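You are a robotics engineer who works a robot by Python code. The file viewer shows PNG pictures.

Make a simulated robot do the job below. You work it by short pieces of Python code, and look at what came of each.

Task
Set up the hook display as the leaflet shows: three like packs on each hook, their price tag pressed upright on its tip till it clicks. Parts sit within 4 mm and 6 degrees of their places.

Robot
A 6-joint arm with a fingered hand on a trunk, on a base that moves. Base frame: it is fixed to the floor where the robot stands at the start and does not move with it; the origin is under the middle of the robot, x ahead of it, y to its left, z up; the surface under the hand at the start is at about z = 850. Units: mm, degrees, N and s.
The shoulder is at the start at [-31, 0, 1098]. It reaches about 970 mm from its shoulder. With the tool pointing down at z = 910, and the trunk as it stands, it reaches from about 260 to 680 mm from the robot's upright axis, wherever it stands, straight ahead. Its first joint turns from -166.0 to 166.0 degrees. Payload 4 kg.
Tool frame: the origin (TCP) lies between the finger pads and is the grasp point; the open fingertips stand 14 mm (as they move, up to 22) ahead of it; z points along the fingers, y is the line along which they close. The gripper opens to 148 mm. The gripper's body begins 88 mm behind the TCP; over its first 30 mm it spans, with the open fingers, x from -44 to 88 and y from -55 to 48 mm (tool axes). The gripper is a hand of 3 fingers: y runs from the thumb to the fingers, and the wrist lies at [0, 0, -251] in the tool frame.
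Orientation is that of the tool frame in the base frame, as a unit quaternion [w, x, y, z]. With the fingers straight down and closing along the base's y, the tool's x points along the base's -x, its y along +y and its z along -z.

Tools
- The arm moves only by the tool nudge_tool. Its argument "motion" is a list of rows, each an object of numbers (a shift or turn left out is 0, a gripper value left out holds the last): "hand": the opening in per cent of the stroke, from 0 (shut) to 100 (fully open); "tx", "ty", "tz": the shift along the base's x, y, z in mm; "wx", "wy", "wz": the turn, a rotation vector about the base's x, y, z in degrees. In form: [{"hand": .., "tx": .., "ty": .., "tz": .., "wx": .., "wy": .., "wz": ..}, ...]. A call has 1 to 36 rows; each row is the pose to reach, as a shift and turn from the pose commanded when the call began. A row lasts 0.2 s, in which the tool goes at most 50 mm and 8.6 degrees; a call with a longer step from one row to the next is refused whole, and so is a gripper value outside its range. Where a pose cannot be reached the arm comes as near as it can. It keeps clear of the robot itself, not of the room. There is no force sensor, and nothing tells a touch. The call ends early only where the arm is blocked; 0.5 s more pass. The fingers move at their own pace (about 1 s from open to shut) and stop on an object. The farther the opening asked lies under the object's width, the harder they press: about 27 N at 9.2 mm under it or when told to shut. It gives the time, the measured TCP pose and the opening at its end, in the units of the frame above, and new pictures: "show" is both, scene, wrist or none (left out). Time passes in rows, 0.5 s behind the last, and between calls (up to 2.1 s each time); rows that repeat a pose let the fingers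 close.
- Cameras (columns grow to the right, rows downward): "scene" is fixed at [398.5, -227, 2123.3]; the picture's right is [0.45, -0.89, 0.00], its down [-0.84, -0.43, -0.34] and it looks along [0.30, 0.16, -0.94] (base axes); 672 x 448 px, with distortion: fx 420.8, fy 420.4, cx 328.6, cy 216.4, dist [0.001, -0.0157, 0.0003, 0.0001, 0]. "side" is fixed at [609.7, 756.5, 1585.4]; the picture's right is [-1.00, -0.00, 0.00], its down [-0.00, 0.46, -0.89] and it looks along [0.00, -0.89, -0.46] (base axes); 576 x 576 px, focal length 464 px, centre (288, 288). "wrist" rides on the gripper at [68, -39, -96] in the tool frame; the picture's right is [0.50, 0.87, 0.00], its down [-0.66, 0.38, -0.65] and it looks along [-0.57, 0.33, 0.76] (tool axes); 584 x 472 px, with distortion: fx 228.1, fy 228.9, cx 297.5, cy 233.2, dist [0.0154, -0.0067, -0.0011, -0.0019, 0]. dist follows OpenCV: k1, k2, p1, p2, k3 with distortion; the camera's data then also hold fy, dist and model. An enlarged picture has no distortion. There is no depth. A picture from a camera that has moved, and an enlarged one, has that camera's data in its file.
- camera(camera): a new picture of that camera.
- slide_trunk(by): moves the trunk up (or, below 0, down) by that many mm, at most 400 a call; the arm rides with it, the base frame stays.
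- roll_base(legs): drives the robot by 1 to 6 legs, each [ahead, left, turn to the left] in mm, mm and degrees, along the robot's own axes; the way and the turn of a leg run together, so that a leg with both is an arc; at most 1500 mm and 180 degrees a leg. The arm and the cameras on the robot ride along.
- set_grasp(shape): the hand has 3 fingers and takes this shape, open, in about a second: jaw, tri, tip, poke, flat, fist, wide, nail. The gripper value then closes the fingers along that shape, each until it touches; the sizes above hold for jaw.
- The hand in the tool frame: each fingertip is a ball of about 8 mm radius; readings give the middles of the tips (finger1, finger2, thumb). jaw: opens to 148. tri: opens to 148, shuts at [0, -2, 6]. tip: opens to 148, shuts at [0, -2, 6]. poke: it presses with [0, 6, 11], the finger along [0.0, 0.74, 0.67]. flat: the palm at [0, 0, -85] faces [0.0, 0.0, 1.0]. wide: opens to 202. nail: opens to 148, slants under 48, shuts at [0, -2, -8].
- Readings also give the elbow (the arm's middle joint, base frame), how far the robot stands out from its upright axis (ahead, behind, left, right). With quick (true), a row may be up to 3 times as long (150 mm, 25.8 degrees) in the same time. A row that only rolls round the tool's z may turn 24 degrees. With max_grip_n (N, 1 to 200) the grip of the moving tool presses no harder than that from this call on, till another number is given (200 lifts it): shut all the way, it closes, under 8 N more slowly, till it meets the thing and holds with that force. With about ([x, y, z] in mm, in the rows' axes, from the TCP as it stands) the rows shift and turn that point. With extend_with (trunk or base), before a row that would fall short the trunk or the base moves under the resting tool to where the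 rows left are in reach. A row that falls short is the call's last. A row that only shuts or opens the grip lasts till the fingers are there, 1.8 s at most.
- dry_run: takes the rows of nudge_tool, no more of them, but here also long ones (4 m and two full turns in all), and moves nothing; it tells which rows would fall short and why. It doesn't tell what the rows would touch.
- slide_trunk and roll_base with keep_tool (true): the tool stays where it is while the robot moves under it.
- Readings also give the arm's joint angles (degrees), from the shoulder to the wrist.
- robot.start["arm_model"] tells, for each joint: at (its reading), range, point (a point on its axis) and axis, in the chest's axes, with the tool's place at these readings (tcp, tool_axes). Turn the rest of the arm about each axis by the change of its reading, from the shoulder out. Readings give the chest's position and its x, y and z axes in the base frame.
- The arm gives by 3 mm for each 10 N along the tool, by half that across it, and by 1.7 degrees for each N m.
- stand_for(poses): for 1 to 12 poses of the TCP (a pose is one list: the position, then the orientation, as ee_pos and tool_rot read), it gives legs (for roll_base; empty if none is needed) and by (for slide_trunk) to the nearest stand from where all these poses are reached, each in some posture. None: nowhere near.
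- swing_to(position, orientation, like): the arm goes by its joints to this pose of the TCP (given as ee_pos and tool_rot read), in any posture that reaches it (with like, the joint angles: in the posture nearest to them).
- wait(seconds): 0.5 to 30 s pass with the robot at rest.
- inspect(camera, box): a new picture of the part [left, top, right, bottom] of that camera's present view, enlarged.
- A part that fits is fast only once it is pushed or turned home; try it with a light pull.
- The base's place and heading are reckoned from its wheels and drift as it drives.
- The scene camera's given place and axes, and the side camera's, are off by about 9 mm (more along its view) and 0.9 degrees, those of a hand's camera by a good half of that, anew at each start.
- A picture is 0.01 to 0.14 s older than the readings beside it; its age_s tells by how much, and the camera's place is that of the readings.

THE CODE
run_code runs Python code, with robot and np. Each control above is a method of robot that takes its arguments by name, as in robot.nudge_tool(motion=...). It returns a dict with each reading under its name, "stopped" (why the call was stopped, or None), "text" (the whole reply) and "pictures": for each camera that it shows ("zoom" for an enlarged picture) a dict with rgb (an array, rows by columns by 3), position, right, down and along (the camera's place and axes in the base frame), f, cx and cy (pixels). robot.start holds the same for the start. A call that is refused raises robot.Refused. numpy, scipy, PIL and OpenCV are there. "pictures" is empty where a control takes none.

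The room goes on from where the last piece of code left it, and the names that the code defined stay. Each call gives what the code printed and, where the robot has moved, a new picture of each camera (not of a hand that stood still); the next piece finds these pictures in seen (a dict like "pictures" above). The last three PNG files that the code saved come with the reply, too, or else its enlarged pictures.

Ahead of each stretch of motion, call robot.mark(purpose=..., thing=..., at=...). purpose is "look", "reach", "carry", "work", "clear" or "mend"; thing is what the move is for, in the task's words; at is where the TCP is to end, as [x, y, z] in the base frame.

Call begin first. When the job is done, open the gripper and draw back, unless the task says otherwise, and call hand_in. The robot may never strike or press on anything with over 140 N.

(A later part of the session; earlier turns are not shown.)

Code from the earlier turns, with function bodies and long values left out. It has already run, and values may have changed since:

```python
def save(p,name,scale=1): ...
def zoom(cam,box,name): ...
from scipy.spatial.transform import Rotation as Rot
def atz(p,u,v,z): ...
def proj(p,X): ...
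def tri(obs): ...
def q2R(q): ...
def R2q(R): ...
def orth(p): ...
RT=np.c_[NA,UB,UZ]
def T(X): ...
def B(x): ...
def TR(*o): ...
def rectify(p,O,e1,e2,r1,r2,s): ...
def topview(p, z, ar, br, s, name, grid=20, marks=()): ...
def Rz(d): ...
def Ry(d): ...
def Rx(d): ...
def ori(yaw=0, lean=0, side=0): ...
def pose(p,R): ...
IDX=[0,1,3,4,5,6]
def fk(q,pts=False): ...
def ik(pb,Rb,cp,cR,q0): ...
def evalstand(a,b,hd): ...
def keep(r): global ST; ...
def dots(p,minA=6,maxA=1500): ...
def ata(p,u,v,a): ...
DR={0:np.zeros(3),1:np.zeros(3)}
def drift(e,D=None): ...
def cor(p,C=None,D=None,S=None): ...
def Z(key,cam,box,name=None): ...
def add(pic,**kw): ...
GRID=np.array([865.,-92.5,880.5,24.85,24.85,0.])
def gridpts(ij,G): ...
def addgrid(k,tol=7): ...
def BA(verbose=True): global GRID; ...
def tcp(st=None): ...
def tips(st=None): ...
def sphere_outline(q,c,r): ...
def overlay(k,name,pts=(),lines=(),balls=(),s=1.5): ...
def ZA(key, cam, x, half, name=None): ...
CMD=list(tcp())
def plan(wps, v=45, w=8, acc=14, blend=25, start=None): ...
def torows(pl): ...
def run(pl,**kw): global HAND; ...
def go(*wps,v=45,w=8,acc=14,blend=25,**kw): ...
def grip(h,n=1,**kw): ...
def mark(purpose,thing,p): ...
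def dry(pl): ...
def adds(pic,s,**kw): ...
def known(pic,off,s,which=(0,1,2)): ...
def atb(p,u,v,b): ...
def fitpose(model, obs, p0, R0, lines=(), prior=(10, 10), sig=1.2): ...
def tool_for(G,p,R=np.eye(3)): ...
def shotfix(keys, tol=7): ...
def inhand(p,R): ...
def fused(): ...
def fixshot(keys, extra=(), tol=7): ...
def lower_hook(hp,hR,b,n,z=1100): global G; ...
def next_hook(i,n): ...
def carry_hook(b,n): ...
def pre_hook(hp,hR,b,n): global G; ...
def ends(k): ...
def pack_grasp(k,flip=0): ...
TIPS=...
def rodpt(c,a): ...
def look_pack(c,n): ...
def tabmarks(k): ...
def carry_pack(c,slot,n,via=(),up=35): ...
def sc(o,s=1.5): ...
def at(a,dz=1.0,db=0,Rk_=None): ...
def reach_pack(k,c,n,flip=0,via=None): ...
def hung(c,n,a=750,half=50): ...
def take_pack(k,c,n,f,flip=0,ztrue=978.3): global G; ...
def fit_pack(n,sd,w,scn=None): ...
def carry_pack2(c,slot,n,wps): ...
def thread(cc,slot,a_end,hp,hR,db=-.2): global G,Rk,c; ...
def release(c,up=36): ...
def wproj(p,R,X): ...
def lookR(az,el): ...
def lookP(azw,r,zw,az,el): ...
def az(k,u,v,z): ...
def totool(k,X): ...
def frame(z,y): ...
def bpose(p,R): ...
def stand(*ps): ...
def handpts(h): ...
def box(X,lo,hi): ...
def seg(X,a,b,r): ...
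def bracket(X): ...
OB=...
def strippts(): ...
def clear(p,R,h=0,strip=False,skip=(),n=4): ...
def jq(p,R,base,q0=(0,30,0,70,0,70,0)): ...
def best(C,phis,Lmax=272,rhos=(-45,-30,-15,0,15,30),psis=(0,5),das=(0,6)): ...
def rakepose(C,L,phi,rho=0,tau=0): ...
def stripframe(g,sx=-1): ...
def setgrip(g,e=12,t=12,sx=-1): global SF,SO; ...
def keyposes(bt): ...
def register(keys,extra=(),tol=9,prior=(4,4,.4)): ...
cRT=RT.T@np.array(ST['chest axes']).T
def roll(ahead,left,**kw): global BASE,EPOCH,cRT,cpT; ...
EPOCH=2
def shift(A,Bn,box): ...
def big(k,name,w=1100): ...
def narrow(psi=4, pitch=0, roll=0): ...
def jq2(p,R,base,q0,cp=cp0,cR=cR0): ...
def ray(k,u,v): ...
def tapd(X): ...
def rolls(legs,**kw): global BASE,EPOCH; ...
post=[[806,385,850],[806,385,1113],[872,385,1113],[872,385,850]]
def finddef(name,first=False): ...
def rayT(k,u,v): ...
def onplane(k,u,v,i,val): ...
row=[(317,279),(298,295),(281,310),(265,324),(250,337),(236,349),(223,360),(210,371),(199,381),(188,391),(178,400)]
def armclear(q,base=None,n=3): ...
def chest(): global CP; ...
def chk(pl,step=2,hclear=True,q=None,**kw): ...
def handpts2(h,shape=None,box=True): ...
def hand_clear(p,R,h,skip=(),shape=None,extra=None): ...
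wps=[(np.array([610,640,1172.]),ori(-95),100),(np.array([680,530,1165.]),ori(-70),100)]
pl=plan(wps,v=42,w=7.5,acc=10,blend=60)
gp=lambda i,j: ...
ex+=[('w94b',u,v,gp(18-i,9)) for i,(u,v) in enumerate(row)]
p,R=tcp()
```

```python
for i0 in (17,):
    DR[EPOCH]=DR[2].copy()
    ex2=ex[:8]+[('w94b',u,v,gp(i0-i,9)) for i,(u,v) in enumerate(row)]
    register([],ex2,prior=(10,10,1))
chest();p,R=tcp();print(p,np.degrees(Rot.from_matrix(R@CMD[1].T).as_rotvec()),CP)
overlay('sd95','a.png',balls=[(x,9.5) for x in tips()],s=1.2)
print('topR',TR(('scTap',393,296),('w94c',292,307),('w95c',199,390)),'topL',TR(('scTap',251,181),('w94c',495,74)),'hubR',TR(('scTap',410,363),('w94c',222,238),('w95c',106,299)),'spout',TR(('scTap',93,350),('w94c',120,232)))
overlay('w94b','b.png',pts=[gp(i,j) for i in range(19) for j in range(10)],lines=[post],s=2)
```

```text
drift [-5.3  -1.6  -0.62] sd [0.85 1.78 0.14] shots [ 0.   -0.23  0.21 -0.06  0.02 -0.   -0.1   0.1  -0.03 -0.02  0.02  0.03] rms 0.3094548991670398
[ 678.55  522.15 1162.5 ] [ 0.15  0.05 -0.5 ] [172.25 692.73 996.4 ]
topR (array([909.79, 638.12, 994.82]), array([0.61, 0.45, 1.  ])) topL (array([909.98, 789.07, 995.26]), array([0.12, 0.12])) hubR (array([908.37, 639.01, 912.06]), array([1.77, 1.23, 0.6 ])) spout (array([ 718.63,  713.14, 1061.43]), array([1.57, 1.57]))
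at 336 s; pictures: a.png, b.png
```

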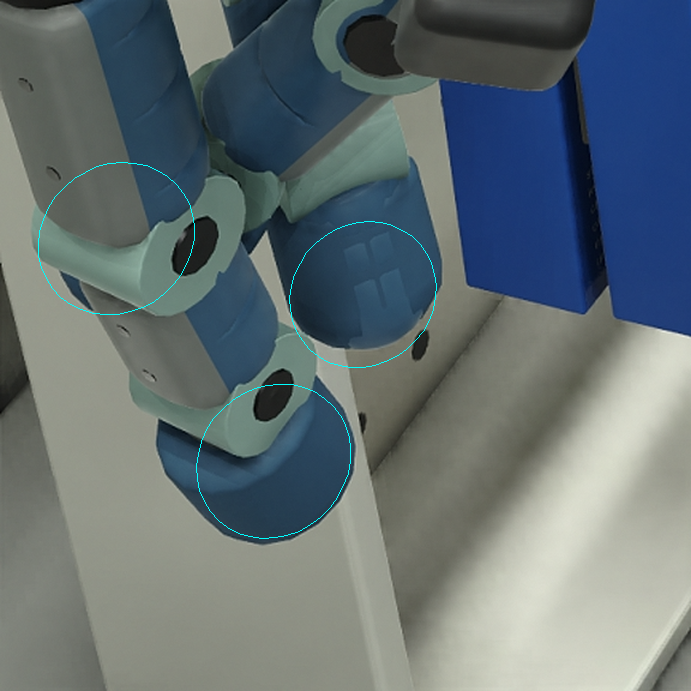

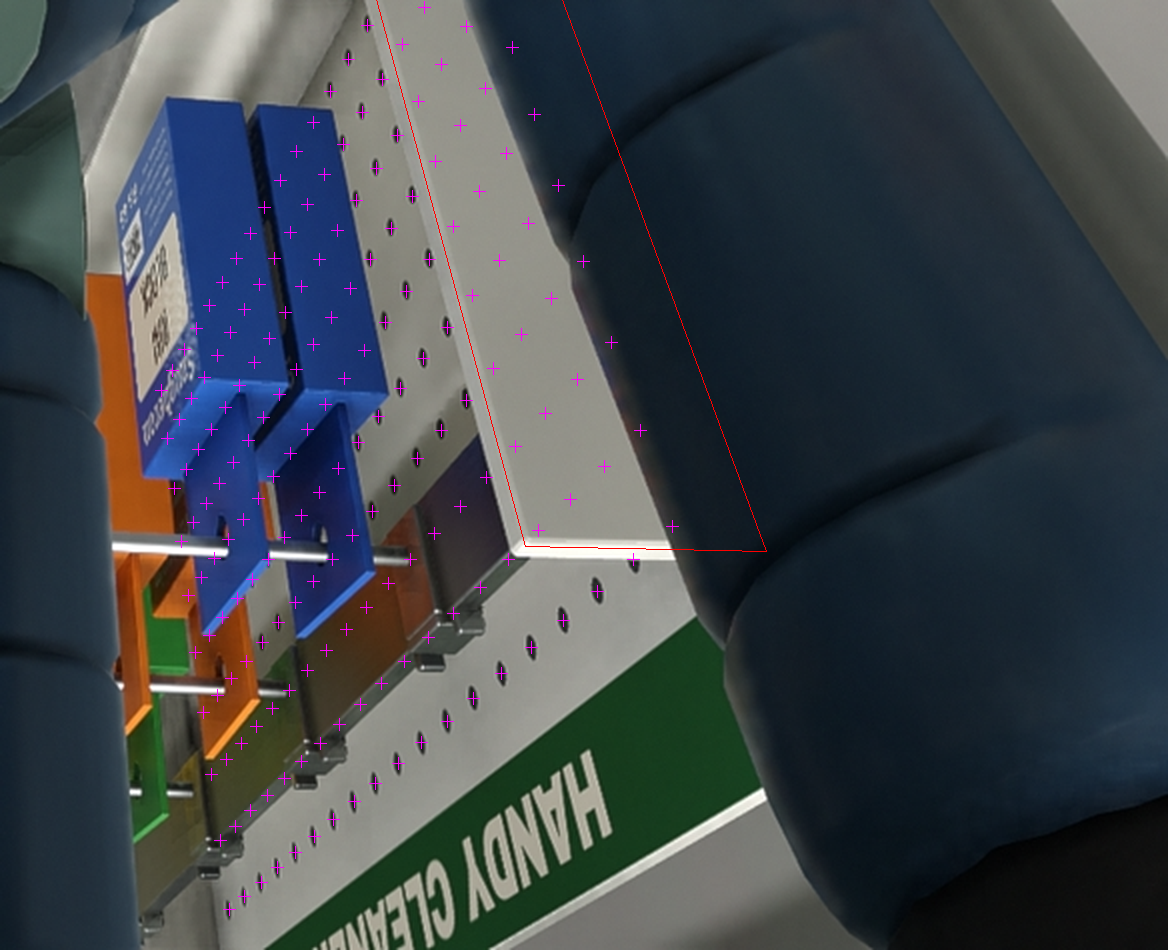

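```python
def redrift(old):
    Ro,to=drift(0,{0:old});Rn,tn=drift(EPOCH)
    CMD[0]=T(Rn@(Ro.T@(B(CMD[0])-to))+tn);CMD[1]=RT.T@Rn@Ro.T@RT@CMD[1]
redrift(DR[2]);p,R=tcp();print(p-CMD[0],np.degrees(Rot.from_matrix(R@CMD[1].T).as_rotvec()))
def chest():
    global CP,cRT
    Rd,td=drift(EPOCH);CP=T(Rd@np.array(ST['chest position'])+td);cRT=RT.T@Rd@np.array(ST['chest axes']).T
chest()
def tapd(X):
    arc=[[814.5+95.5*np.cos(t),713.5,1118+95.5*np.sin(t)] for t in np.linspace(0,np.pi,9)]
    L=[seg(X,[910,713.5,860],[910,713.5,935],22),seg(X,[910,713.5,935],[910,713.5,1118],12),seg(X,[719,713.5,1118],[719,713.5,1068],13),
       seg(X,[909,650,912],[910,638,990],8),seg(X,[909,648,912],[909,780,912],13)]+[seg(X,arc[i],arc[i+1],12.5) for i in range(8)]
    return np.min(L,axis=0)
OB['tap']=tapd
q0=np.array(ST['joint angles'],float);pf,Rf=fk(q0);print('fk err',CP+cRT@pf-p)
A_=lambda *x:np.array(x,float)
wps=[(A_(720,490,1150),narrow(85,68),100),(A_(810,440,1115),narrow(42,45),100),(A_(880,412,1075),narrow(20,28),100)]
pl=plan(wps,v=40,w=7.5,acc=10,blend=50);print(len(pl));q=chk(pl)
wps2=[(A_(899,350,1035),narrow(8,13),100),(A_(908,305,1020),narrow(4,2),100)]
pl2=plan(wps2,v=15,w=3,start=pl[-1][:2]);q=chk(pl2,q=q)
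```

```text
[-0.18 -0.41 -2.5 ] [ 0.15  0.05 -0.1 ]
fk err [-1.18 -0.53  0.45]
30
0 [ 679.  522. 1165.] [ 23  10  60   5  99 -41] 0.0 [(150.9, 'shelf', 'wrist'), (191.7, 'bracket', 'wrist')] [(143.9, 'tap', 'palm'), (152.1, 'shelf', 'palm')]
2 [ 682.  520. 1164.] [ 25  11  60   7  98 -34] 0.0 [(146.1, 'shelf', 'wrist'), (183.7, 'bracket', 'wrist')] [(141.4, 'shelf', 'palm'), (150.2, 'tap', 'palm')]
4 [ 687.  516. 1162.] [ 26  10  61  10  96 -22] 0.0 [(141.5, 'shelf', 'wrist'), (171.7, 'bracket', 'wrist')] [(128.5, 'shelf', 'palm'), (145.5, 'hung', 'f2')]
6 [ 692.  512. 1160.] [28 10 63 13 93 -9] 0.0 [(141.2, 'shelf', 'wrist'), (161.7, 'bracket', 'wrist')] [(123.7, 'shelf', 'palm'), (139.2, 'hung', 'f2')]
8 [ 698.  508. 1158.] [29  8 66 15 89  4] 0.0 [(144.9, 'shelf', 'wrist'), (154.6, 'bracket', 'wrist')] [(127.9, 'shelf', 'palm'), (134.0, 'hung', 'f2')]
10 [ 703.  504. 1156.] [30  7 69 17 85 17] 0.0 [(150.5, 'bracket', 'wrist'), (151.2, 'shelf', 'wrist')] [(129.9, 'post', 'thumb'), (130.0, 'hung', 'f2')]
12 [ 708.  500. 1154.] [30  6 72 17 80 30] 0.0 [(149.6, 'bracket', 'wrist'), (158.6, 'shelf', 'wrist')] [(123.8, 'hung', 'thumb'), (124.4, 'post', 'thumb')]
14 [ 713.  495. 1153.] [30  4 74 17 76 44] 0.0 [(151.7, 'bracket', 'wrist'), (165.9, 'shelf', 'wrist')] [(116.4, 'hung', 'thumb'), (120.9, 'post', 'thumb')]
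16 [ 719.  491. 1150.] [29  3 77 16 71 59] 0.0 [(156.0, 'bracket', 'wrist'), (171.6, 'shelf', 'wrist')] [(110.3, 'hung', 'thumb'), (112.6, 'post', 'f1')]
18 [ 738.  480. 1143.] [27  2 80 11 61 74] 0.0 [(168.9, 'bracket', 'wrist'), (178.5, 'shelf', 'wrist')] [(89.8, 'post', 'f1'), (99.3, 'hung', 'thumb')]
20 [ 765.  465. 1133.] [23  3 84  0 50 94] 0.0 [(182.3, 'shelf', 'wrist'), (192.5, 'bracket', 'wrist')] [(60.7, 'post', 'f1'), (78.3, 'post', 'thumb')]
22 [ 792.  450. 1122.] [ 18   5  85 -17  43 120] 0.0 [(155.2, 'tap', 'wrist'), (185.6, 'shelf', 'wrist')] [(36.4, 'post', 'f1'), (54.2, 'post', 'f2')]
24 [ 823.  435. 1108.] [ 13  11  82 -39  43 150] 0.0 [(102.4, 'tap', 'wrist'), (195.7, 'shelf', 'wrist')] [(18.9, 'post', 'f1'), (30.8, 'post', 'thumb')]
26 [ 857.  421. 1088.] [  9  20  76 -58  51 174] 0.0 [(45.0, 'tap', 'wrist'), (158.7, 'wall', 'wrist')] [(4.5, 'post', 'f1'), (7.3, 'panel', 'f1')]
28 [ 877.  413. 1077.] [  7  26  69 -65  57 182] 0.0 [(38.4, 'tap', 'fore'), (122.1, 'wall', 'wrist')] [(-1.8, 'post', 'f1'), (1.4, 'panel', 'f1')]
29 [ 880.  412. 1075.] [  7  28  68 -66  58 183] 0.0 [(35.3, 'tap', 'fore'), (116.2, 'wall', 'wrist')] [(-0.6, 'post', 'f1'), (2.6, 'panel', 'f1')]
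0 [ 882.  405. 1071.] [  7  29  67 -68  59 185] 0.0 [(34.9, 'tap', 'fore'), (109.5, 'wall', 'wrist')] [(-2.3, 'post', 'f1'), (0.8, 'panel', 'f1')]
2 [ 888.  386. 1058.] [  7  34  64 -73  62 190] 0.0 [(35.8, 'tap', 'fore'), (90.3, 'wall', 'wrist')] [(-6.0, 'post', 'thumb'), (-5.3, 'post', 'f1')]
4 [ 894.  367. 1046.] [  8  39  59 -78  66 194] 0.0 [(38.2, 'tap', 'fore'), (70.7, 'wall', 'wrist')] [(-12.5, 'post', 'thumb'), (-10.5, 'panel', 'thumb')]
6 [ 899.  346. 1035.] [  9  45  52 -82  70 196] 0.0 [(43.8, 'tap', 'fore'), (51.6, 'wall', 'wrist')] [(-10.5, 'panel', 'thumb'), (-2.4, 'post', 'f1')]
8 [ 904.  324. 1026.] [ 10  51  46 -87  72 198] 0.0 [(38.1, 'wall', 'wrist'), (40.1, 'tap', 'wrist')] [(-7.3, 'panel', 'thumb'), (0.6, 'post', 'f1')]
10 [ 908.  305. 1020.] [ 11  57  39 -91  74 197] 0.0 [(27.4, 'wall', 'wrist'), (43.9, 'tap', 'wrist')] [(-3.3, 'panel', 'thumb'), (2.5, 'wall', 'cam')]
at 336 s; pictures: none, as the robot has not moved
```

```python
r=keep(robot.slide_trunk(by=110,keep_tool=True));print(r['stopped'],r['trunk travel left (down, up)'],r['joint angles'])
r=keep(robot.set_grasp(shape='jaw'));SHAPE='jaw';HAND=100.
chest();p,R=tcp();print(p-CMD[0],np.degrees(Rot.from_matrix(R@CMD[1].T).as_rotvec()),CP,CP+30*cRT[:,0],r['fingertips'])
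def ikq(p,R,q0=None):
    q,e=ik(np.array(p,float),R,CP,cRT,ST['joint angles'] if q0 is None else q0);return q,e
def fkT(q):
    p,R=fk(q);return CP+cRT@p,cRT@R
qn=np.array([12,60,0,45,-95,75,-155.])
for nm,(p,R) in dict(L1=((872,425,1060),narrow(35,12)),L2=((893,392,1045),narrow(24,9)),L3=((904,350,1030),narrow(10,6)),deep=((909,303,1020),narrow(4,0)),low=((913,306,900),narrow(6,5))).items():
    q,e=ikq(p,R,qn);print(nm,np.round(q[IDX]),round(e,1),armclear(q),hand_clear(np.array(p,float),R,6)[:4])
```

```text
None [-250.0, 67.0] [21.7, 10.0, 0.0, 82.7, 3.4, 79.1, -42.1]
[-0.92  0.01 -2.3 ] [ 0.1  -0.05 -0.1 ] [ 178.26  693.08 1104.2 ] [ 207.9   692.76 1099.58] [[67.4, 39.6, 7.6], [-68.8, 39.7, 7.8], [0.1, -74.2, 8.5]]
L1 [   7.   33.   99. -117.   54. -125.] 0.0 [(34.6, 'tap', 'fore'), (176.9, 'wall', 'wrist'), (215.5, 'post', 'wrist')] [(21.3, 'post', 'f1'), (23.4, 'panel', 'f1'), (25.0, 'post', 'f2'), (27.0, 'panel', 'f2')]
L2 [   7.   43.   83. -106.   61. -133.] 0.0 [(32.5, 'tap', 'fore'), (116.5, 'wall', 'wrist'), (179.9, 'ledge', 'wrist')] [(0.8, 'post', 'f1'), (3.6, 'post', 'f2'), (3.9, 'panel', 'f1'), (6.7, 'panel', 'f2')]
L3 [   8.   56.   60.  -95.   71. -145.] 0.0 [(40.6, 'tap', 'fore'), (50.4, 'wall', 'wrist'), (148.4, 'ledge', 'wrist')] [(-6.5, 'post', 'f1'), (-5.7, 'post', 'f2'), (-4.0, 'panel', 'f1'), (-2.6, 'panel', 'f2')]
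deep [  11.   68.   40.  -96.   76. -152.] 0.0 [(21.8, 'wall', 'wrist'), (49.2, 'tap', 'wrist'), (113.3, 'ledge', 'wrist')] [(-2.6, 'wall', 'thumb'), (1.7, 'wall', 'cam'), (2.6, 'post', 'palm'), (3.7, 'post', 'f1')]
low [  11.   81.   30.  -93.   72. -150.] 0.0 [(14.9, 'ledge', 'wrist'), (25.8, 'wall', 'wrist'), (47.3, 'tap', 'wrist')] [(-5.1, 'wall', 'thumb'), (-0.3, 'post', 'palm'), (0.3, 'wall', 'cam'), (2.5, 'panel', 'palm')]
at 340 s; pictures: scene, wrist, side
```

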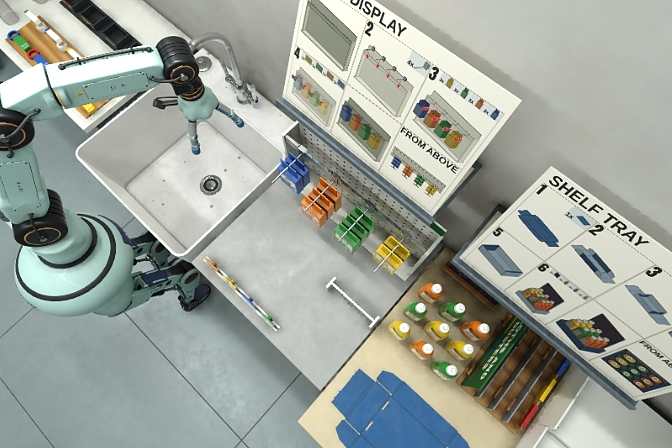

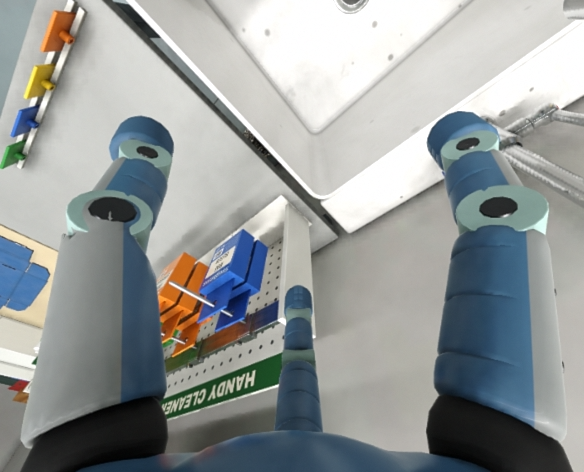

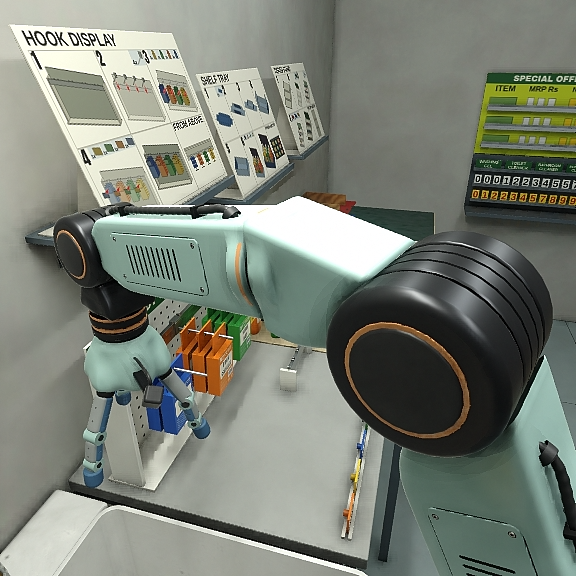

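```python
Z('w96a','wrist',[150,225,300,385]);Z('w96b','wrist',[255,180,365,330],'b.png')
old=DR[EPOCH].copy()
register(['w96a'],ex2,tol=5,prior=(10,10,1));redrift(old);chest()
overlay('w96a','a.png',pts=[gp(i,j) for i in range(8,19) for j in (0,3,5,9)],lines=[post],s=1.8)
print(tcp()[0]-CMD[0])
def jpath(qs,hs,v=40,w=7,acc=9):
    # smooth path through joint-space waypoints -> list of waypoints for plan()
    from scipy.interpolate import PchipInterpolator
    qs=np.array(qs,float);d=np.r_[0,np.cumsum(np.linalg.norm(np.diff(qs,axis=0),axis=1))];f=PchipInterpolator(d,qs);s=np.linspace(0,d[-1],60)[1:]
    return [(*fkT(f(x)),float(np.interp(x,d,hs))) for x in s]
qa,_=ikq(CMD[0],CMD[1]);qb,_=ikq((872,430,1060),narrow(35,12),qn)
wp=jpath([qa,qb],[100,6]);pl=plan(wp,v=40,w=7.5,acc=9,blend=0.01);print(len(pl));chk(pl)
```

```text
w96a 20 [ 0.34 -0.04]
drift [-5.41 -0.89 -0.64] sd [0.67 1.29 0.1 ] shots [ 0.01 -0.2   0.19 -0.05  0.02  0.   -0.19  0.29  0.15 -0.01  0.02  0.04  0.12 -0.05 -0.59  0.01  0.05  0.02] rms 0.2657491149758015
[-0.92  0.01 -2.3 ]
30
0 [ 678.  520. 1163.] [ 21  10  83   2  79 -43] 0.0 [(151.9, 'shelf', 'wrist'), (192.9, 'bracket', 'wrist')] [(98.5, 'tap', 'f1'), (106.8, 'post', 'f2')]
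2 [ 673.  502. 1150.] [ 21  11  83  -3  78 -47] 0.0 [(150.2, 'shelf', 'wrist'), (190.2, 'bracket', 'wrist')] [(97.0, 'post', 'f2'), (104.5, 'hung', 'f2')]
4 [ 668.  472. 1133.] [ 19  13  85 -13  76 -53] 0.0 [(149.4, 'shelf', 'wrist'), (187.9, 'bracket', 'wrist')] [(84.1, 'hung', 'f2'), (84.8, 'post', 'f2')]
6 [ 666.  442. 1121.] [ 18  15  86 -23  74 -60] 0.0 [(150.8, 'shelf', 'wrist'), (178.0, 'tap', 'wrist')] [(66.6, 'hung', 'f2'), (76.2, 'hung', 'thumb')]
8 [ 669.  416. 1114.] [ 17  17  87 -32  72 -67] 0.0 [(154.4, 'shelf', 'wrist'), (157.3, 'tap', 'wrist')] [(49.8, 'hung', 'thumb'), (51.6, 'hung', 'f2')]
10 [ 677.  394. 1111.] [ 16  19  89 -42  70 -73] 0.0 [(133.5, 'tap', 'wrist'), (160.5, 'shelf', 'wrist')] [(29.6, 'hung', 'thumb'), (38.2, 'hung', 'f2')]
12 [ 691.  377. 1109.] [ 15  20  90 -51  68 -80] 0.0 [(112.0, 'tap', 'wrist'), (170.0, 'shelf', 'wrist')] [(20.6, 'hung', 'thumb'), (26.7, 'hung', 'f2')]
14 [ 708.  365. 1109.] [ 13  22  91 -60  66 -86] 0.0 [(94.1, 'tap', 'wrist'), (182.5, 'shelf', 'wrist')] [(17.4, 'hung', 'f2'), (18.3, 'hung', 'thumb')]
16 [ 730.  359. 1108.] [ 12  24  92 -69  64 -92] 0.0 [(80.0, 'tap', 'wrist'), (179.6, 'wall', 'wrist')] [(-3.8, 'hung', 'f1'), (11.3, 'hung', 'f2')]
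18 [ 754.  359. 1105.] [ 11  26  93 -78  62 -98] 0.0 [(70.5, 'tap', 'wrist'), (175.6, 'wall', 'wrist')] [(-10.2, 'hung', 'f1'), (5.5, 'hung', 'thumb')]
20 [ 781.  365. 1101.] [  10   27   95  -87   60 -104] 0.0 [(63.5, 'tap', 'wrist'), (173.3, 'wall', 'wrist')] [(-7.8, 'hung', 'f1'), (-0.6, 'hung', 'thumb')]
22 [ 808.  377. 1093.] [   9   29   96  -95   59 -110] 0.0 [(54.5, 'tap', 'fore'), (172.3, 'wall', 'wrist')] [(-11.8, 'post', 'thumb'), (-9.0, 'post', 'f2')]
24 [ 835.  394. 1082.] [   8   30   97 -104   57 -116] 0.0 [(44.3, 'tap', 'fore'), (173.3, 'wall', 'wrist')] [(-11.6, 'post', 'f1'), (-2.2, 'post', 'f2')]
26 [ 858.  415. 1070.] [   7   32   98 -112   55 -122] 0.0 [(35.4, 'tap', 'fore'), (175.0, 'wall', 'wrist')] [(9.5, 'post', 'f1'), (13.4, 'panel', 'f1')]
28 [ 870.  428. 1061.] [   6   33   99 -116   54 -125] 0.0 [(30.6, 'tap', 'fore'), (176.7, 'wall', 'wrist')] [(23.9, 'post', 'f1'), (25.9, 'panel', 'f1')]
29 [ 872.  430. 1060.] [   6   33   99 -117   54 -125] 0.0 [(29.8, 'tap', 'fore'), (176.9, 'wall', 'wrist')] [(26.3, 'post', 'f1'), (28.4, 'panel', 'f1')]
at 340 s; pictures: b.png, a.png
```

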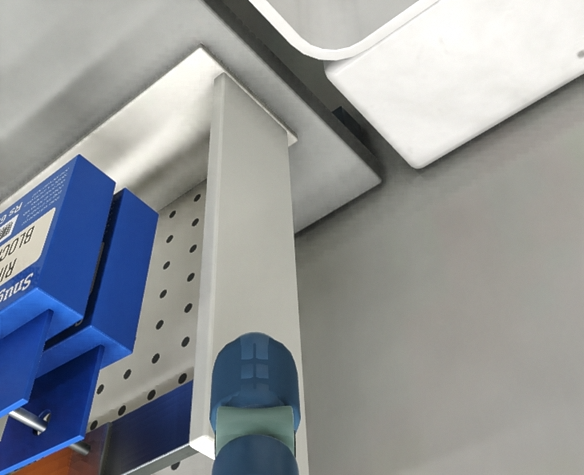

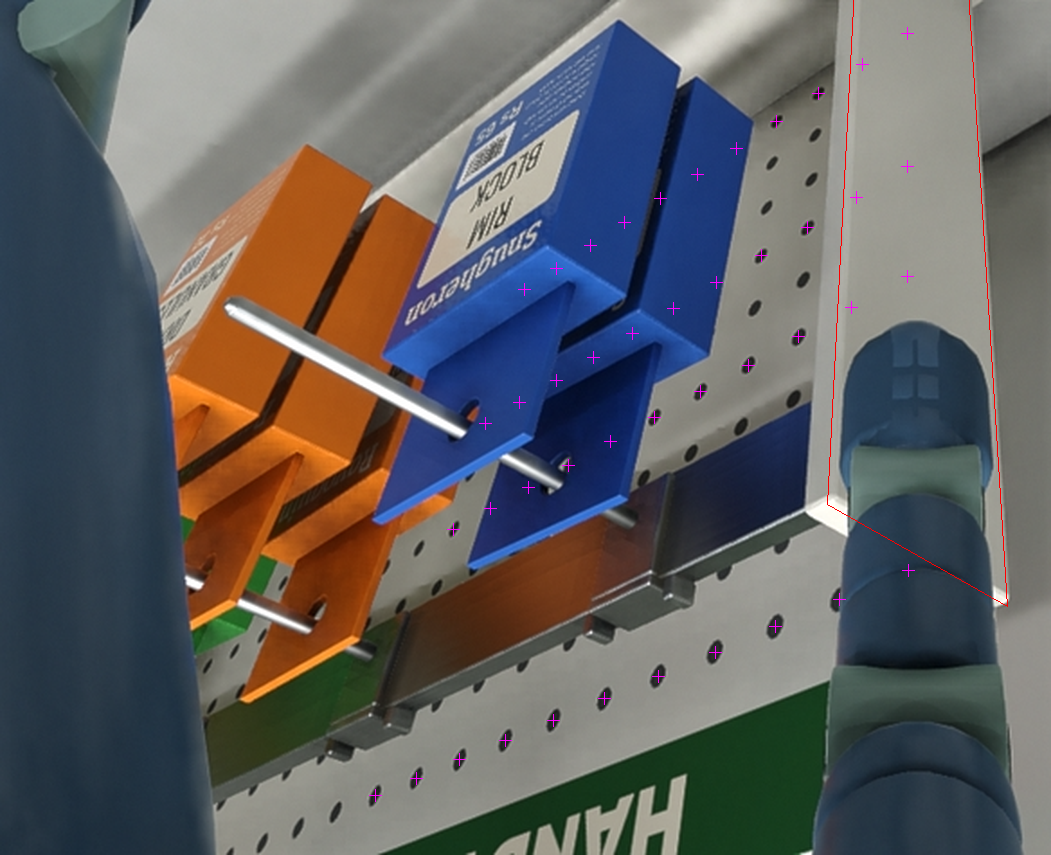

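```python
def pose_j7(p,z,j7,q0=None):
    z=np.array(z,float);z/=np.linalg.norm(z);R=frame(z,[-1,0,0.2]);q,e=ikq(p,R,q0 if q0 is not None else [12,20,0,90,-50,55,-100]);q[6]=j7;return fkT(q),q
(pm,Rm),qm=pose_j7((775,490,1100),(.42,-.3,-.85),-80);print(np.round(qm))
wp=jpath([qa,qm,qb],[100,40,6]);pl=plan(wp,v=40,w=7.5,acc=9,blend=0.01);print(len(pl));chk(pl);dry(pl)
```

```text
[ 16.  10.   0.  99. -14.  33. -80.]
33
0 [ 682.  522. 1162.] [ 21  10  83   3  78 -43] 0.0 [(152.9, 'shelf', 'wrist'), (193.2, 'bracket', 'wrist')] [(95.6, 'tap', 'f1'), (106.4, 'post', 'f2')]
2 [ 702.  516. 1146.] [ 21  10  86   2  70 -48] 0.0 [(156.7, 'shelf', 'wrist'), (191.5, 'bracket', 'wrist')] [(95.8, 'post', 'f2'), (102.1, 'tap', 'f1')]
4 [ 731.  504. 1124.] [ 20  10  91   0  56 -57] 0.0 [(164.9, 'shelf', 'wrist'), (193.0, 'bracket', 'wrist')] [(88.4, 'post', 'f2'), (104.6, 'hung', 'thumb')]
6 [ 754.  494. 1108.] [ 18  10  95  -4  44 -65] 0.0 [(173.6, 'tap', 'wrist'), (175.3, 'shelf', 'wrist')] [(90.8, 'hung', 'thumb'), (91.8, 'post', 'f2')]
8 [ 770.  490. 1100.] [ 17  10  98  -9  36 -74] 0.0 [(156.7, 'tap', 'wrist'), (185.5, 'shelf', 'wrist')] [(75.6, 'post', 'thumb'), (87.5, 'hung', 'thumb')]
10 [ 776.  489. 1100.] [ 16  10  99 -16  33 -82] 0.0 [(145.6, 'tap', 'wrist'), (193.9, 'shelf', 'wrist')] [(69.6, 'post', 'thumb'), (90.9, 'hung', 'thumb')]
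12 [ 778.  484. 1098.] [ 14  11  99 -23  33 -89] 0.0 [(133.8, 'tap', 'wrist'), (199.4, 'shelf', 'wrist')] [(63.6, 'post', 'thumb'), (89.9, 'hung', 'thumb')]
14 [ 780.  476. 1090.] [ 13  12  99 -32  34 -95] 0.0 [(118.8, 'tap', 'wrist'), (203.7, 'shelf', 'wrist')] [(56.9, 'post', 'thumb'), (87.4, 'hung', 'thumb')]
16 [ 784.  466. 1081.] [  12   14   99  -41   34 -100] 0.0 [(101.6, 'tap', 'wrist'), (208.8, 'shelf', 'wrist')] [(50.8, 'post', 'thumb'), (80.2, 'post', 'f1')]
18 [ 788.  455. 1071.] [  11   16   99  -51   36 -105] 0.0 [(83.6, 'tap', 'wrist'), (215.3, 'shelf', 'wrist')] [(44.5, 'post', 'thumb'), (63.2, 'post', 'f1')]
20 [ 794.  444. 1063.] [  10   19   99  -61   37 -109] 0.0 [(66.9, 'tap', 'wrist'), (208.9, 'wall', 'wrist')] [(38.6, 'post', 'thumb'), (46.1, 'post', 'f1')]
22 [ 802.  433. 1057.] [  10   21   99  -71   39 -113] 0.0 [(55.2, 'tap', 'wrist'), (199.1, 'wall', 'wrist')] [(29.3, 'post', 'f1'), (32.9, 'post', 'thumb')]
24 [ 814.  425. 1053.] [   9   24   99  -82   42 -117] 0.0 [(47.6, 'tap', 'wrist'), (190.9, 'wall', 'wrist')] [(15.7, 'post', 'f1'), (28.2, 'post', 'thumb')]
26 [ 829.  420. 1053.] [   8   27   99  -93   46 -120] 0.0 [(45.1, 'tap', 'fore'), (184.4, 'wall', 'wrist')] [(11.7, 'post', 'f1'), (26.2, 'post', 'thumb')]
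28 [ 849.  421. 1055.] [   7   30   99 -105   50 -123] 0.0 [(36.7, 'tap', 'fore'), (179.5, 'wall', 'wrist')] [(14.6, 'post', 'f1'), (22.8, 'panel', 'f1')]
30 [ 865.  427. 1058.] [   6   32   99 -113   53 -125] 0.0 [(31.7, 'tap', 'fore'), (177.4, 'wall', 'wrist')] [(22.2, 'post', 'f1'), (24.2, 'panel', 'f1')]
32 [ 872.  430. 1060.] [   6   33   99 -117   54 -125] 0.0 [(29.8, 'tap', 'fore'), (176.9, 'wall', 'wrist')] [(26.3, 'post', 'f1'), (28.4, 'panel', 'f1')]
would fall short: row 29, 30, 31, 32, 33 (row 29: the arm is stretched; short by 9.0 mm and 251.0 degrees; another posture of the arm reaches the last pose; with extend_with the robot looks for a place from which the rows are in reach)
fingertips at the last pose, as now bent (base frame): [[930.0, 157.0, 1122.0], [920.0, 184.0, 991.0], [1033.0, 208.0, 1057.0]]
at 340 s; pictures: scene, wrist, side
```

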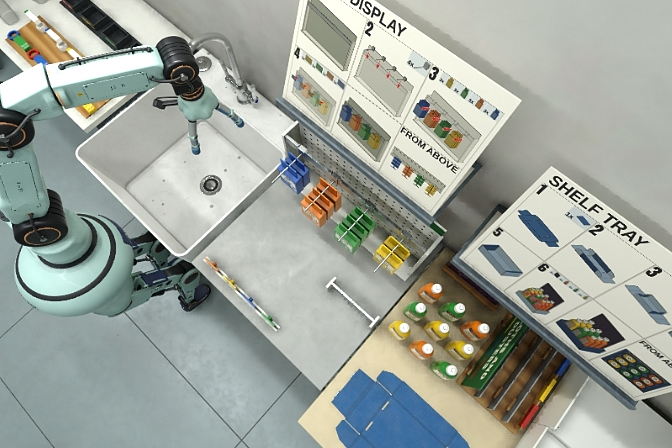

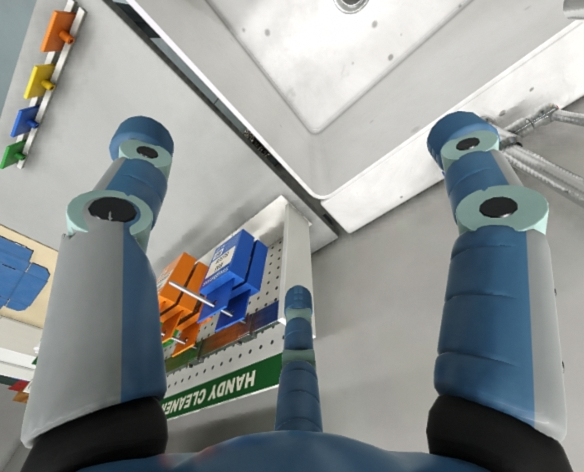

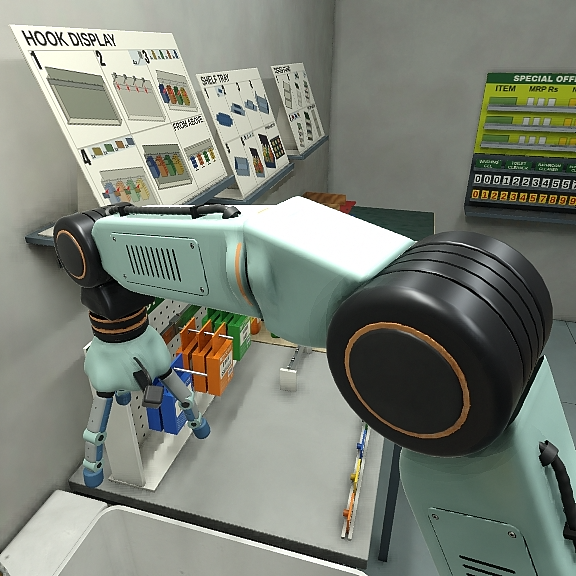

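```python
def torows(pl):
    Rd,_=drift(EPOCH);M=Rd.T@RT;rows=[];prev=np.zeros(3)
    for p,R,h in pl:
        t=M@(p-CMD[0]);wv=M@np.degrees(Rot.from_matrix(R@CMD[1].T).as_rotvec());n=np.linalg.norm(wv)
        if n>1e-6:
            alt=wv*(n-360)/n
            if np.linalg.norm(alt-prev)<np.linalg.norm(wv-prev): wv=alt
        prev=wv
        rows.append(dict(hand=round(h,2),tx=round(t[0],2),ty=round(t[1],2),tz=round(t[2],2),wx=round(wv[0],3),wy=round(wv[1],3),wz=round(wv[2],3)))
    return [{k:float(x) for k,x in r.items()} for r in rows]
qm2,_=ikq((835,445,1065),fkT(np.array([8,25,0,101,-88,42,-118.]))[1],[8,25,0,101,-88,42,-118.])
qb,_=ikq((880,428,1065),narrow(35,14),qn)
wp=jpath([qa,np.array([17,11,0,97,-22,48,-80.]),qm2,qb],[100,35,6,6]);pl=plan(wp,v=40,w=7.5,acc=9,blend=0.01);print(len(pl));chk(pl);dry(pl)
```

```text
32
0 [ 680.  521. 1162.] [ 21  10  83   3  78 -43] 0.0 [(152.7, 'shelf', 'wrist'), (192.8, 'bracket', 'wrist')] [(97.5, 'tap', 'f1'), (106.9, 'post', 'f2')]
2 [ 687.  509. 1145.] [ 21  10  86   0  72 -49] 0.0 [(155.6, 'shelf', 'wrist'), (189.5, 'bracket', 'wrist')] [(97.7, 'post', 'f2'), (112.1, 'tap', 'f1')]
4 [ 698.  491. 1120.] [ 20  10  90  -5  63 -57] 0.0 [(162.0, 'shelf', 'wrist'), (188.9, 'bracket', 'wrist')] [(89.1, 'post', 'f2'), (99.9, 'hung', 'thumb')]
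6 [ 707.  476. 1101.] [ 19  10  94 -11  55 -66] 0.0 [(169.6, 'shelf', 'wrist'), (178.9, 'tap', 'wrist')] [(77.3, 'hung', 'thumb'), (88.1, 'post', 'f2')]
8 [ 716.  465. 1093.] [ 18  11  96 -17  50 -75] 0.0 [(164.3, 'tap', 'wrist'), (177.2, 'shelf', 'wrist')] [(67.0, 'hung', 'thumb'), (88.4, 'post', 'f2')]
10 [ 724.  456. 1095.] [ 17  11  97 -24  48 -82] 0.0 [(152.8, 'tap', 'wrist'), (183.2, 'shelf', 'wrist')] [(63.0, 'hung', 'thumb'), (85.6, 'post', 'f2')]
12 [ 734.  450. 1095.] [ 15  12  97 -31  47 -90] 0.0 [(136.8, 'tap', 'wrist'), (189.9, 'shelf', 'wrist')] [(61.5, 'hung', 'thumb'), (70.6, 'post', 'thumb')]
14 [ 747.  447. 1092.] [ 13  14  97 -38  46 -97] 0.0 [(116.7, 'tap', 'wrist'), (198.3, 'shelf', 'wrist')] [(55.5, 'post', 'thumb'), (64.0, 'hung', 'thumb')]
16 [ 761.  446. 1088.] [  11   16   97  -46   45 -104] 0.0 [(94.5, 'tap', 'wrist'), (208.8, 'shelf', 'wrist')] [(44.7, 'post', 'thumb'), (68.6, 'hung', 'thumb')]
18 [ 778.  447. 1083.] [  10   18   96  -54   45 -110] 0.0 [(71.5, 'tap', 'wrist'), (205.5, 'wall', 'wrist')] [(41.3, 'post', 'thumb'), (61.1, 'post', 'f1')]
20 [ 796.  448. 1077.] [   8   20   96  -62   44 -116] 0.0 [(49.6, 'tap', 'wrist'), (194.3, 'wall', 'wrist')] [(45.6, 'post', 'thumb'), (47.3, 'post', 'f1')]
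22 [ 815.  448. 1070.] [   7   22   96  -71   44 -121] 0.0 [(32.3, 'tap', 'wrist'), (184.5, 'wall', 'wrist')] [(41.2, 'post', 'f1'), (50.1, 'post', 'thumb')]
24 [ 835.  445. 1065.] [   6   25   96  -82   44 -125] 0.0 [(26.3, 'tap', 'wrist'), (177.0, 'wall', 'wrist')] [(38.9, 'post', 'f1'), (49.4, 'post', 'thumb')]
26 [ 853.  436. 1063.] [   6   28   96  -94   46 -127] 0.0 [(30.8, 'tap', 'fore'), (171.5, 'wall', 'wrist')] [(30.3, 'post', 'f1'), (34.7, 'panel', 'f1')]
28 [ 869.  430. 1064.] [   6   31   96 -106   49 -129] 0.0 [(31.3, 'tap', 'fore'), (168.5, 'wall', 'wrist')] [(24.6, 'post', 'f1'), (26.6, 'panel', 'f1')]
30 [ 878.  428. 1065.] [   7   32   96 -112   51 -129] 0.0 [(31.8, 'tap', 'fore'), (167.9, 'wall', 'wrist')] [(24.5, 'post', 'f1'), (27.0, 'panel', 'f1')]
31 [ 880.  428. 1065.] [   7   33   96 -113   51 -129] 0.0 [(32.0, 'tap', 'fore'), (167.9, 'wall', 'wrist')] [(25.0, 'post', 'f1'), (27.5, 'panel', 'f1')]
every row is in reach
fingertips at the last pose, as now bent (base frame): [[938.0, 151.0, 1127.0], [927.0, 182.0, 996.0], [1040.0, 204.0, 1061.0]]
at 340 s; pictures: scene, wrist, side
```

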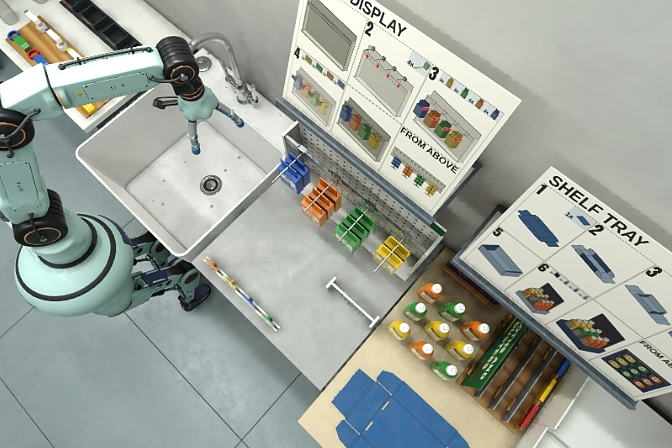

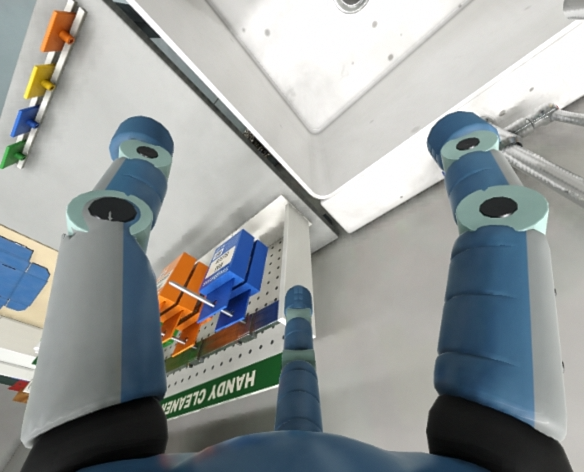

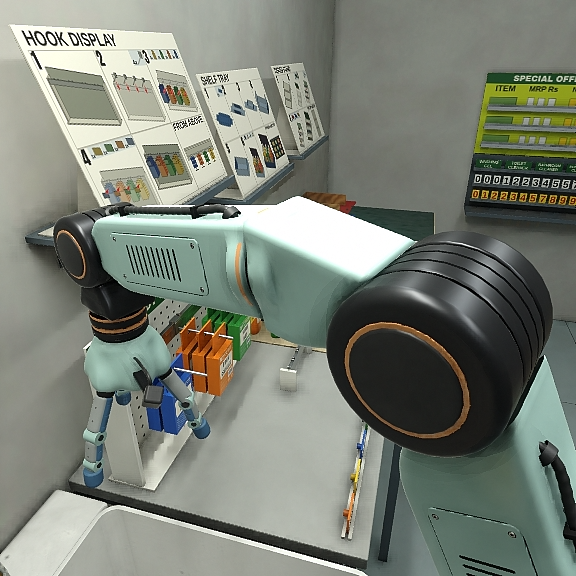

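```python
mark('look','packs behind the display',pl[-1][0])
run(pl,max_grip_n=200);PATH1=pl
fused();Z('w97','wrist',[0,0,584,472],'a.png');Z('w97a','wrist',[130,60,330,260],'b.png');ZA('sc97','scene',A_(800,560,1100),170,'c.png')
```

```text
t 346.5 rows 32 tcp [ 879.27  427.27 1064.9 ] err [-0.78 -0.71 -0.04] [ 0.27 -0.03 -0.07] gap 9.2 tips [[11.3, 5.8, 4.6], [-10.4, 5.3, 5.3], [0.6, -11.4, 5.3]] q [   7.   32.    0.   96. -113.   51. -129.]
read-CMD [-0.78 -0.71 -0.04] cam-CMD [-1.16 -2.48 -0.15]
at 347 s; pictures: scene, wrist, side, a.png, b.png, c.png
```

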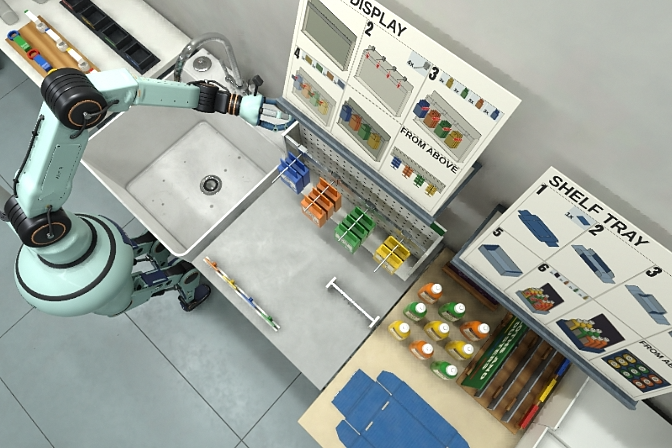

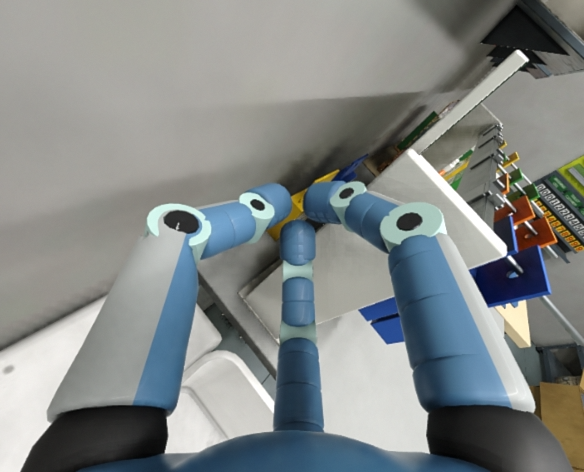

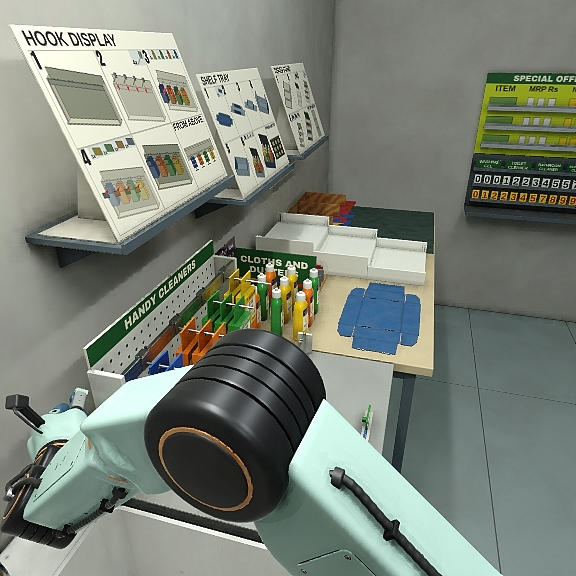

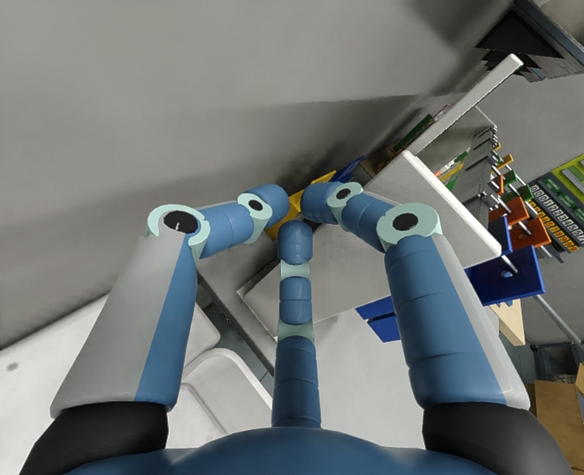

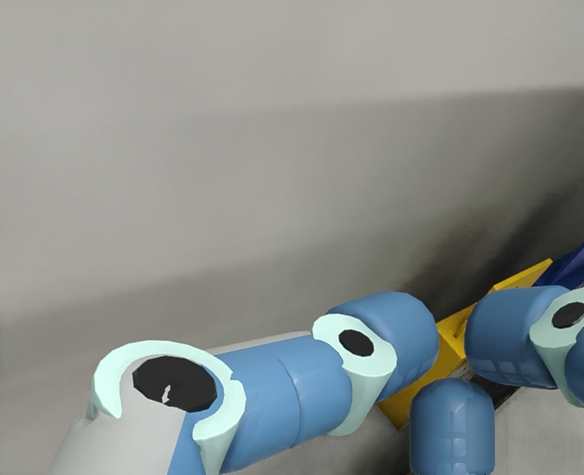

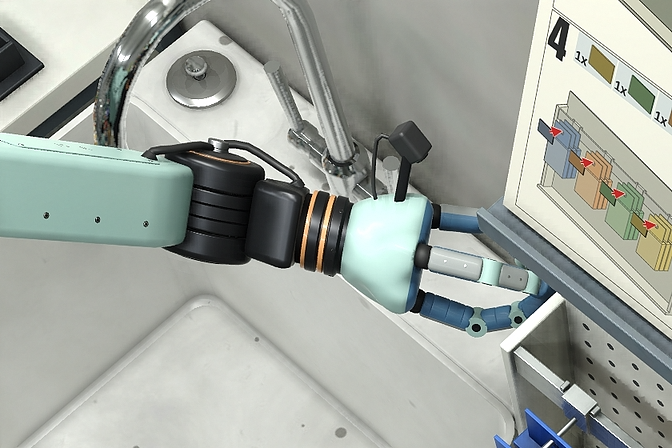

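```python
def packlines(a,b,yaw=0,z0=850,R=None,p=None):
    R=Rz(yaw) if R is None else R;p=A_(a,b,z0+118) if p is None else p
    L=[[(-12.7,35.7,-28.3),(12.7,35.7,-28.3),(12.7,-35.7,-28.3),(-12.7,-35.7,-28.3),(-12.7,35.7,-28.3),(-12.7,35.7,-118),(12.7,35.7,-118),(12.7,35.7,-28.3)],
       [(-12.7,-35.7,-28.3),(-12.7,-35.7,-118),(-12.7,35.7,-118)],[(12.7,-35.7,-28.3),(12.7,-35.7,-118),(12.7,35.7,-118)],[(0,29.6,-28.3),(0,29.6,15.6),(0,-29.6,15.6),(0,-29.6,-28.3)]]
    return [[p+R@A_(*x) for x in l] for l in L]
env=[post,[[869.5,383,1113],[869.5,383,1158],[869.5,-116,1158]],[[864,383,1113],[864,383,1158],[864,-116,1158]],[[700,407,850],[959,407,850],[959,-140,850]],[[800,387,853],[884,387,853],[884,-116,853]]]
Z('w97a','wrist',[255,135,395,250]);overlay('w97a','a.png',lines=packlines(924,250)+packlines(925,142)+env,s=2)
Z('w97b','wrist',[370,35,545,270]);overlay('w97b','b.png',lines=env,s=2)
Z('w97c','wrist',[190,230,330,370]);overlay('w97c','c.png',lines=env,s=2)
```

```text
at 347 s; pictures: a.png, b.png, c.png
```

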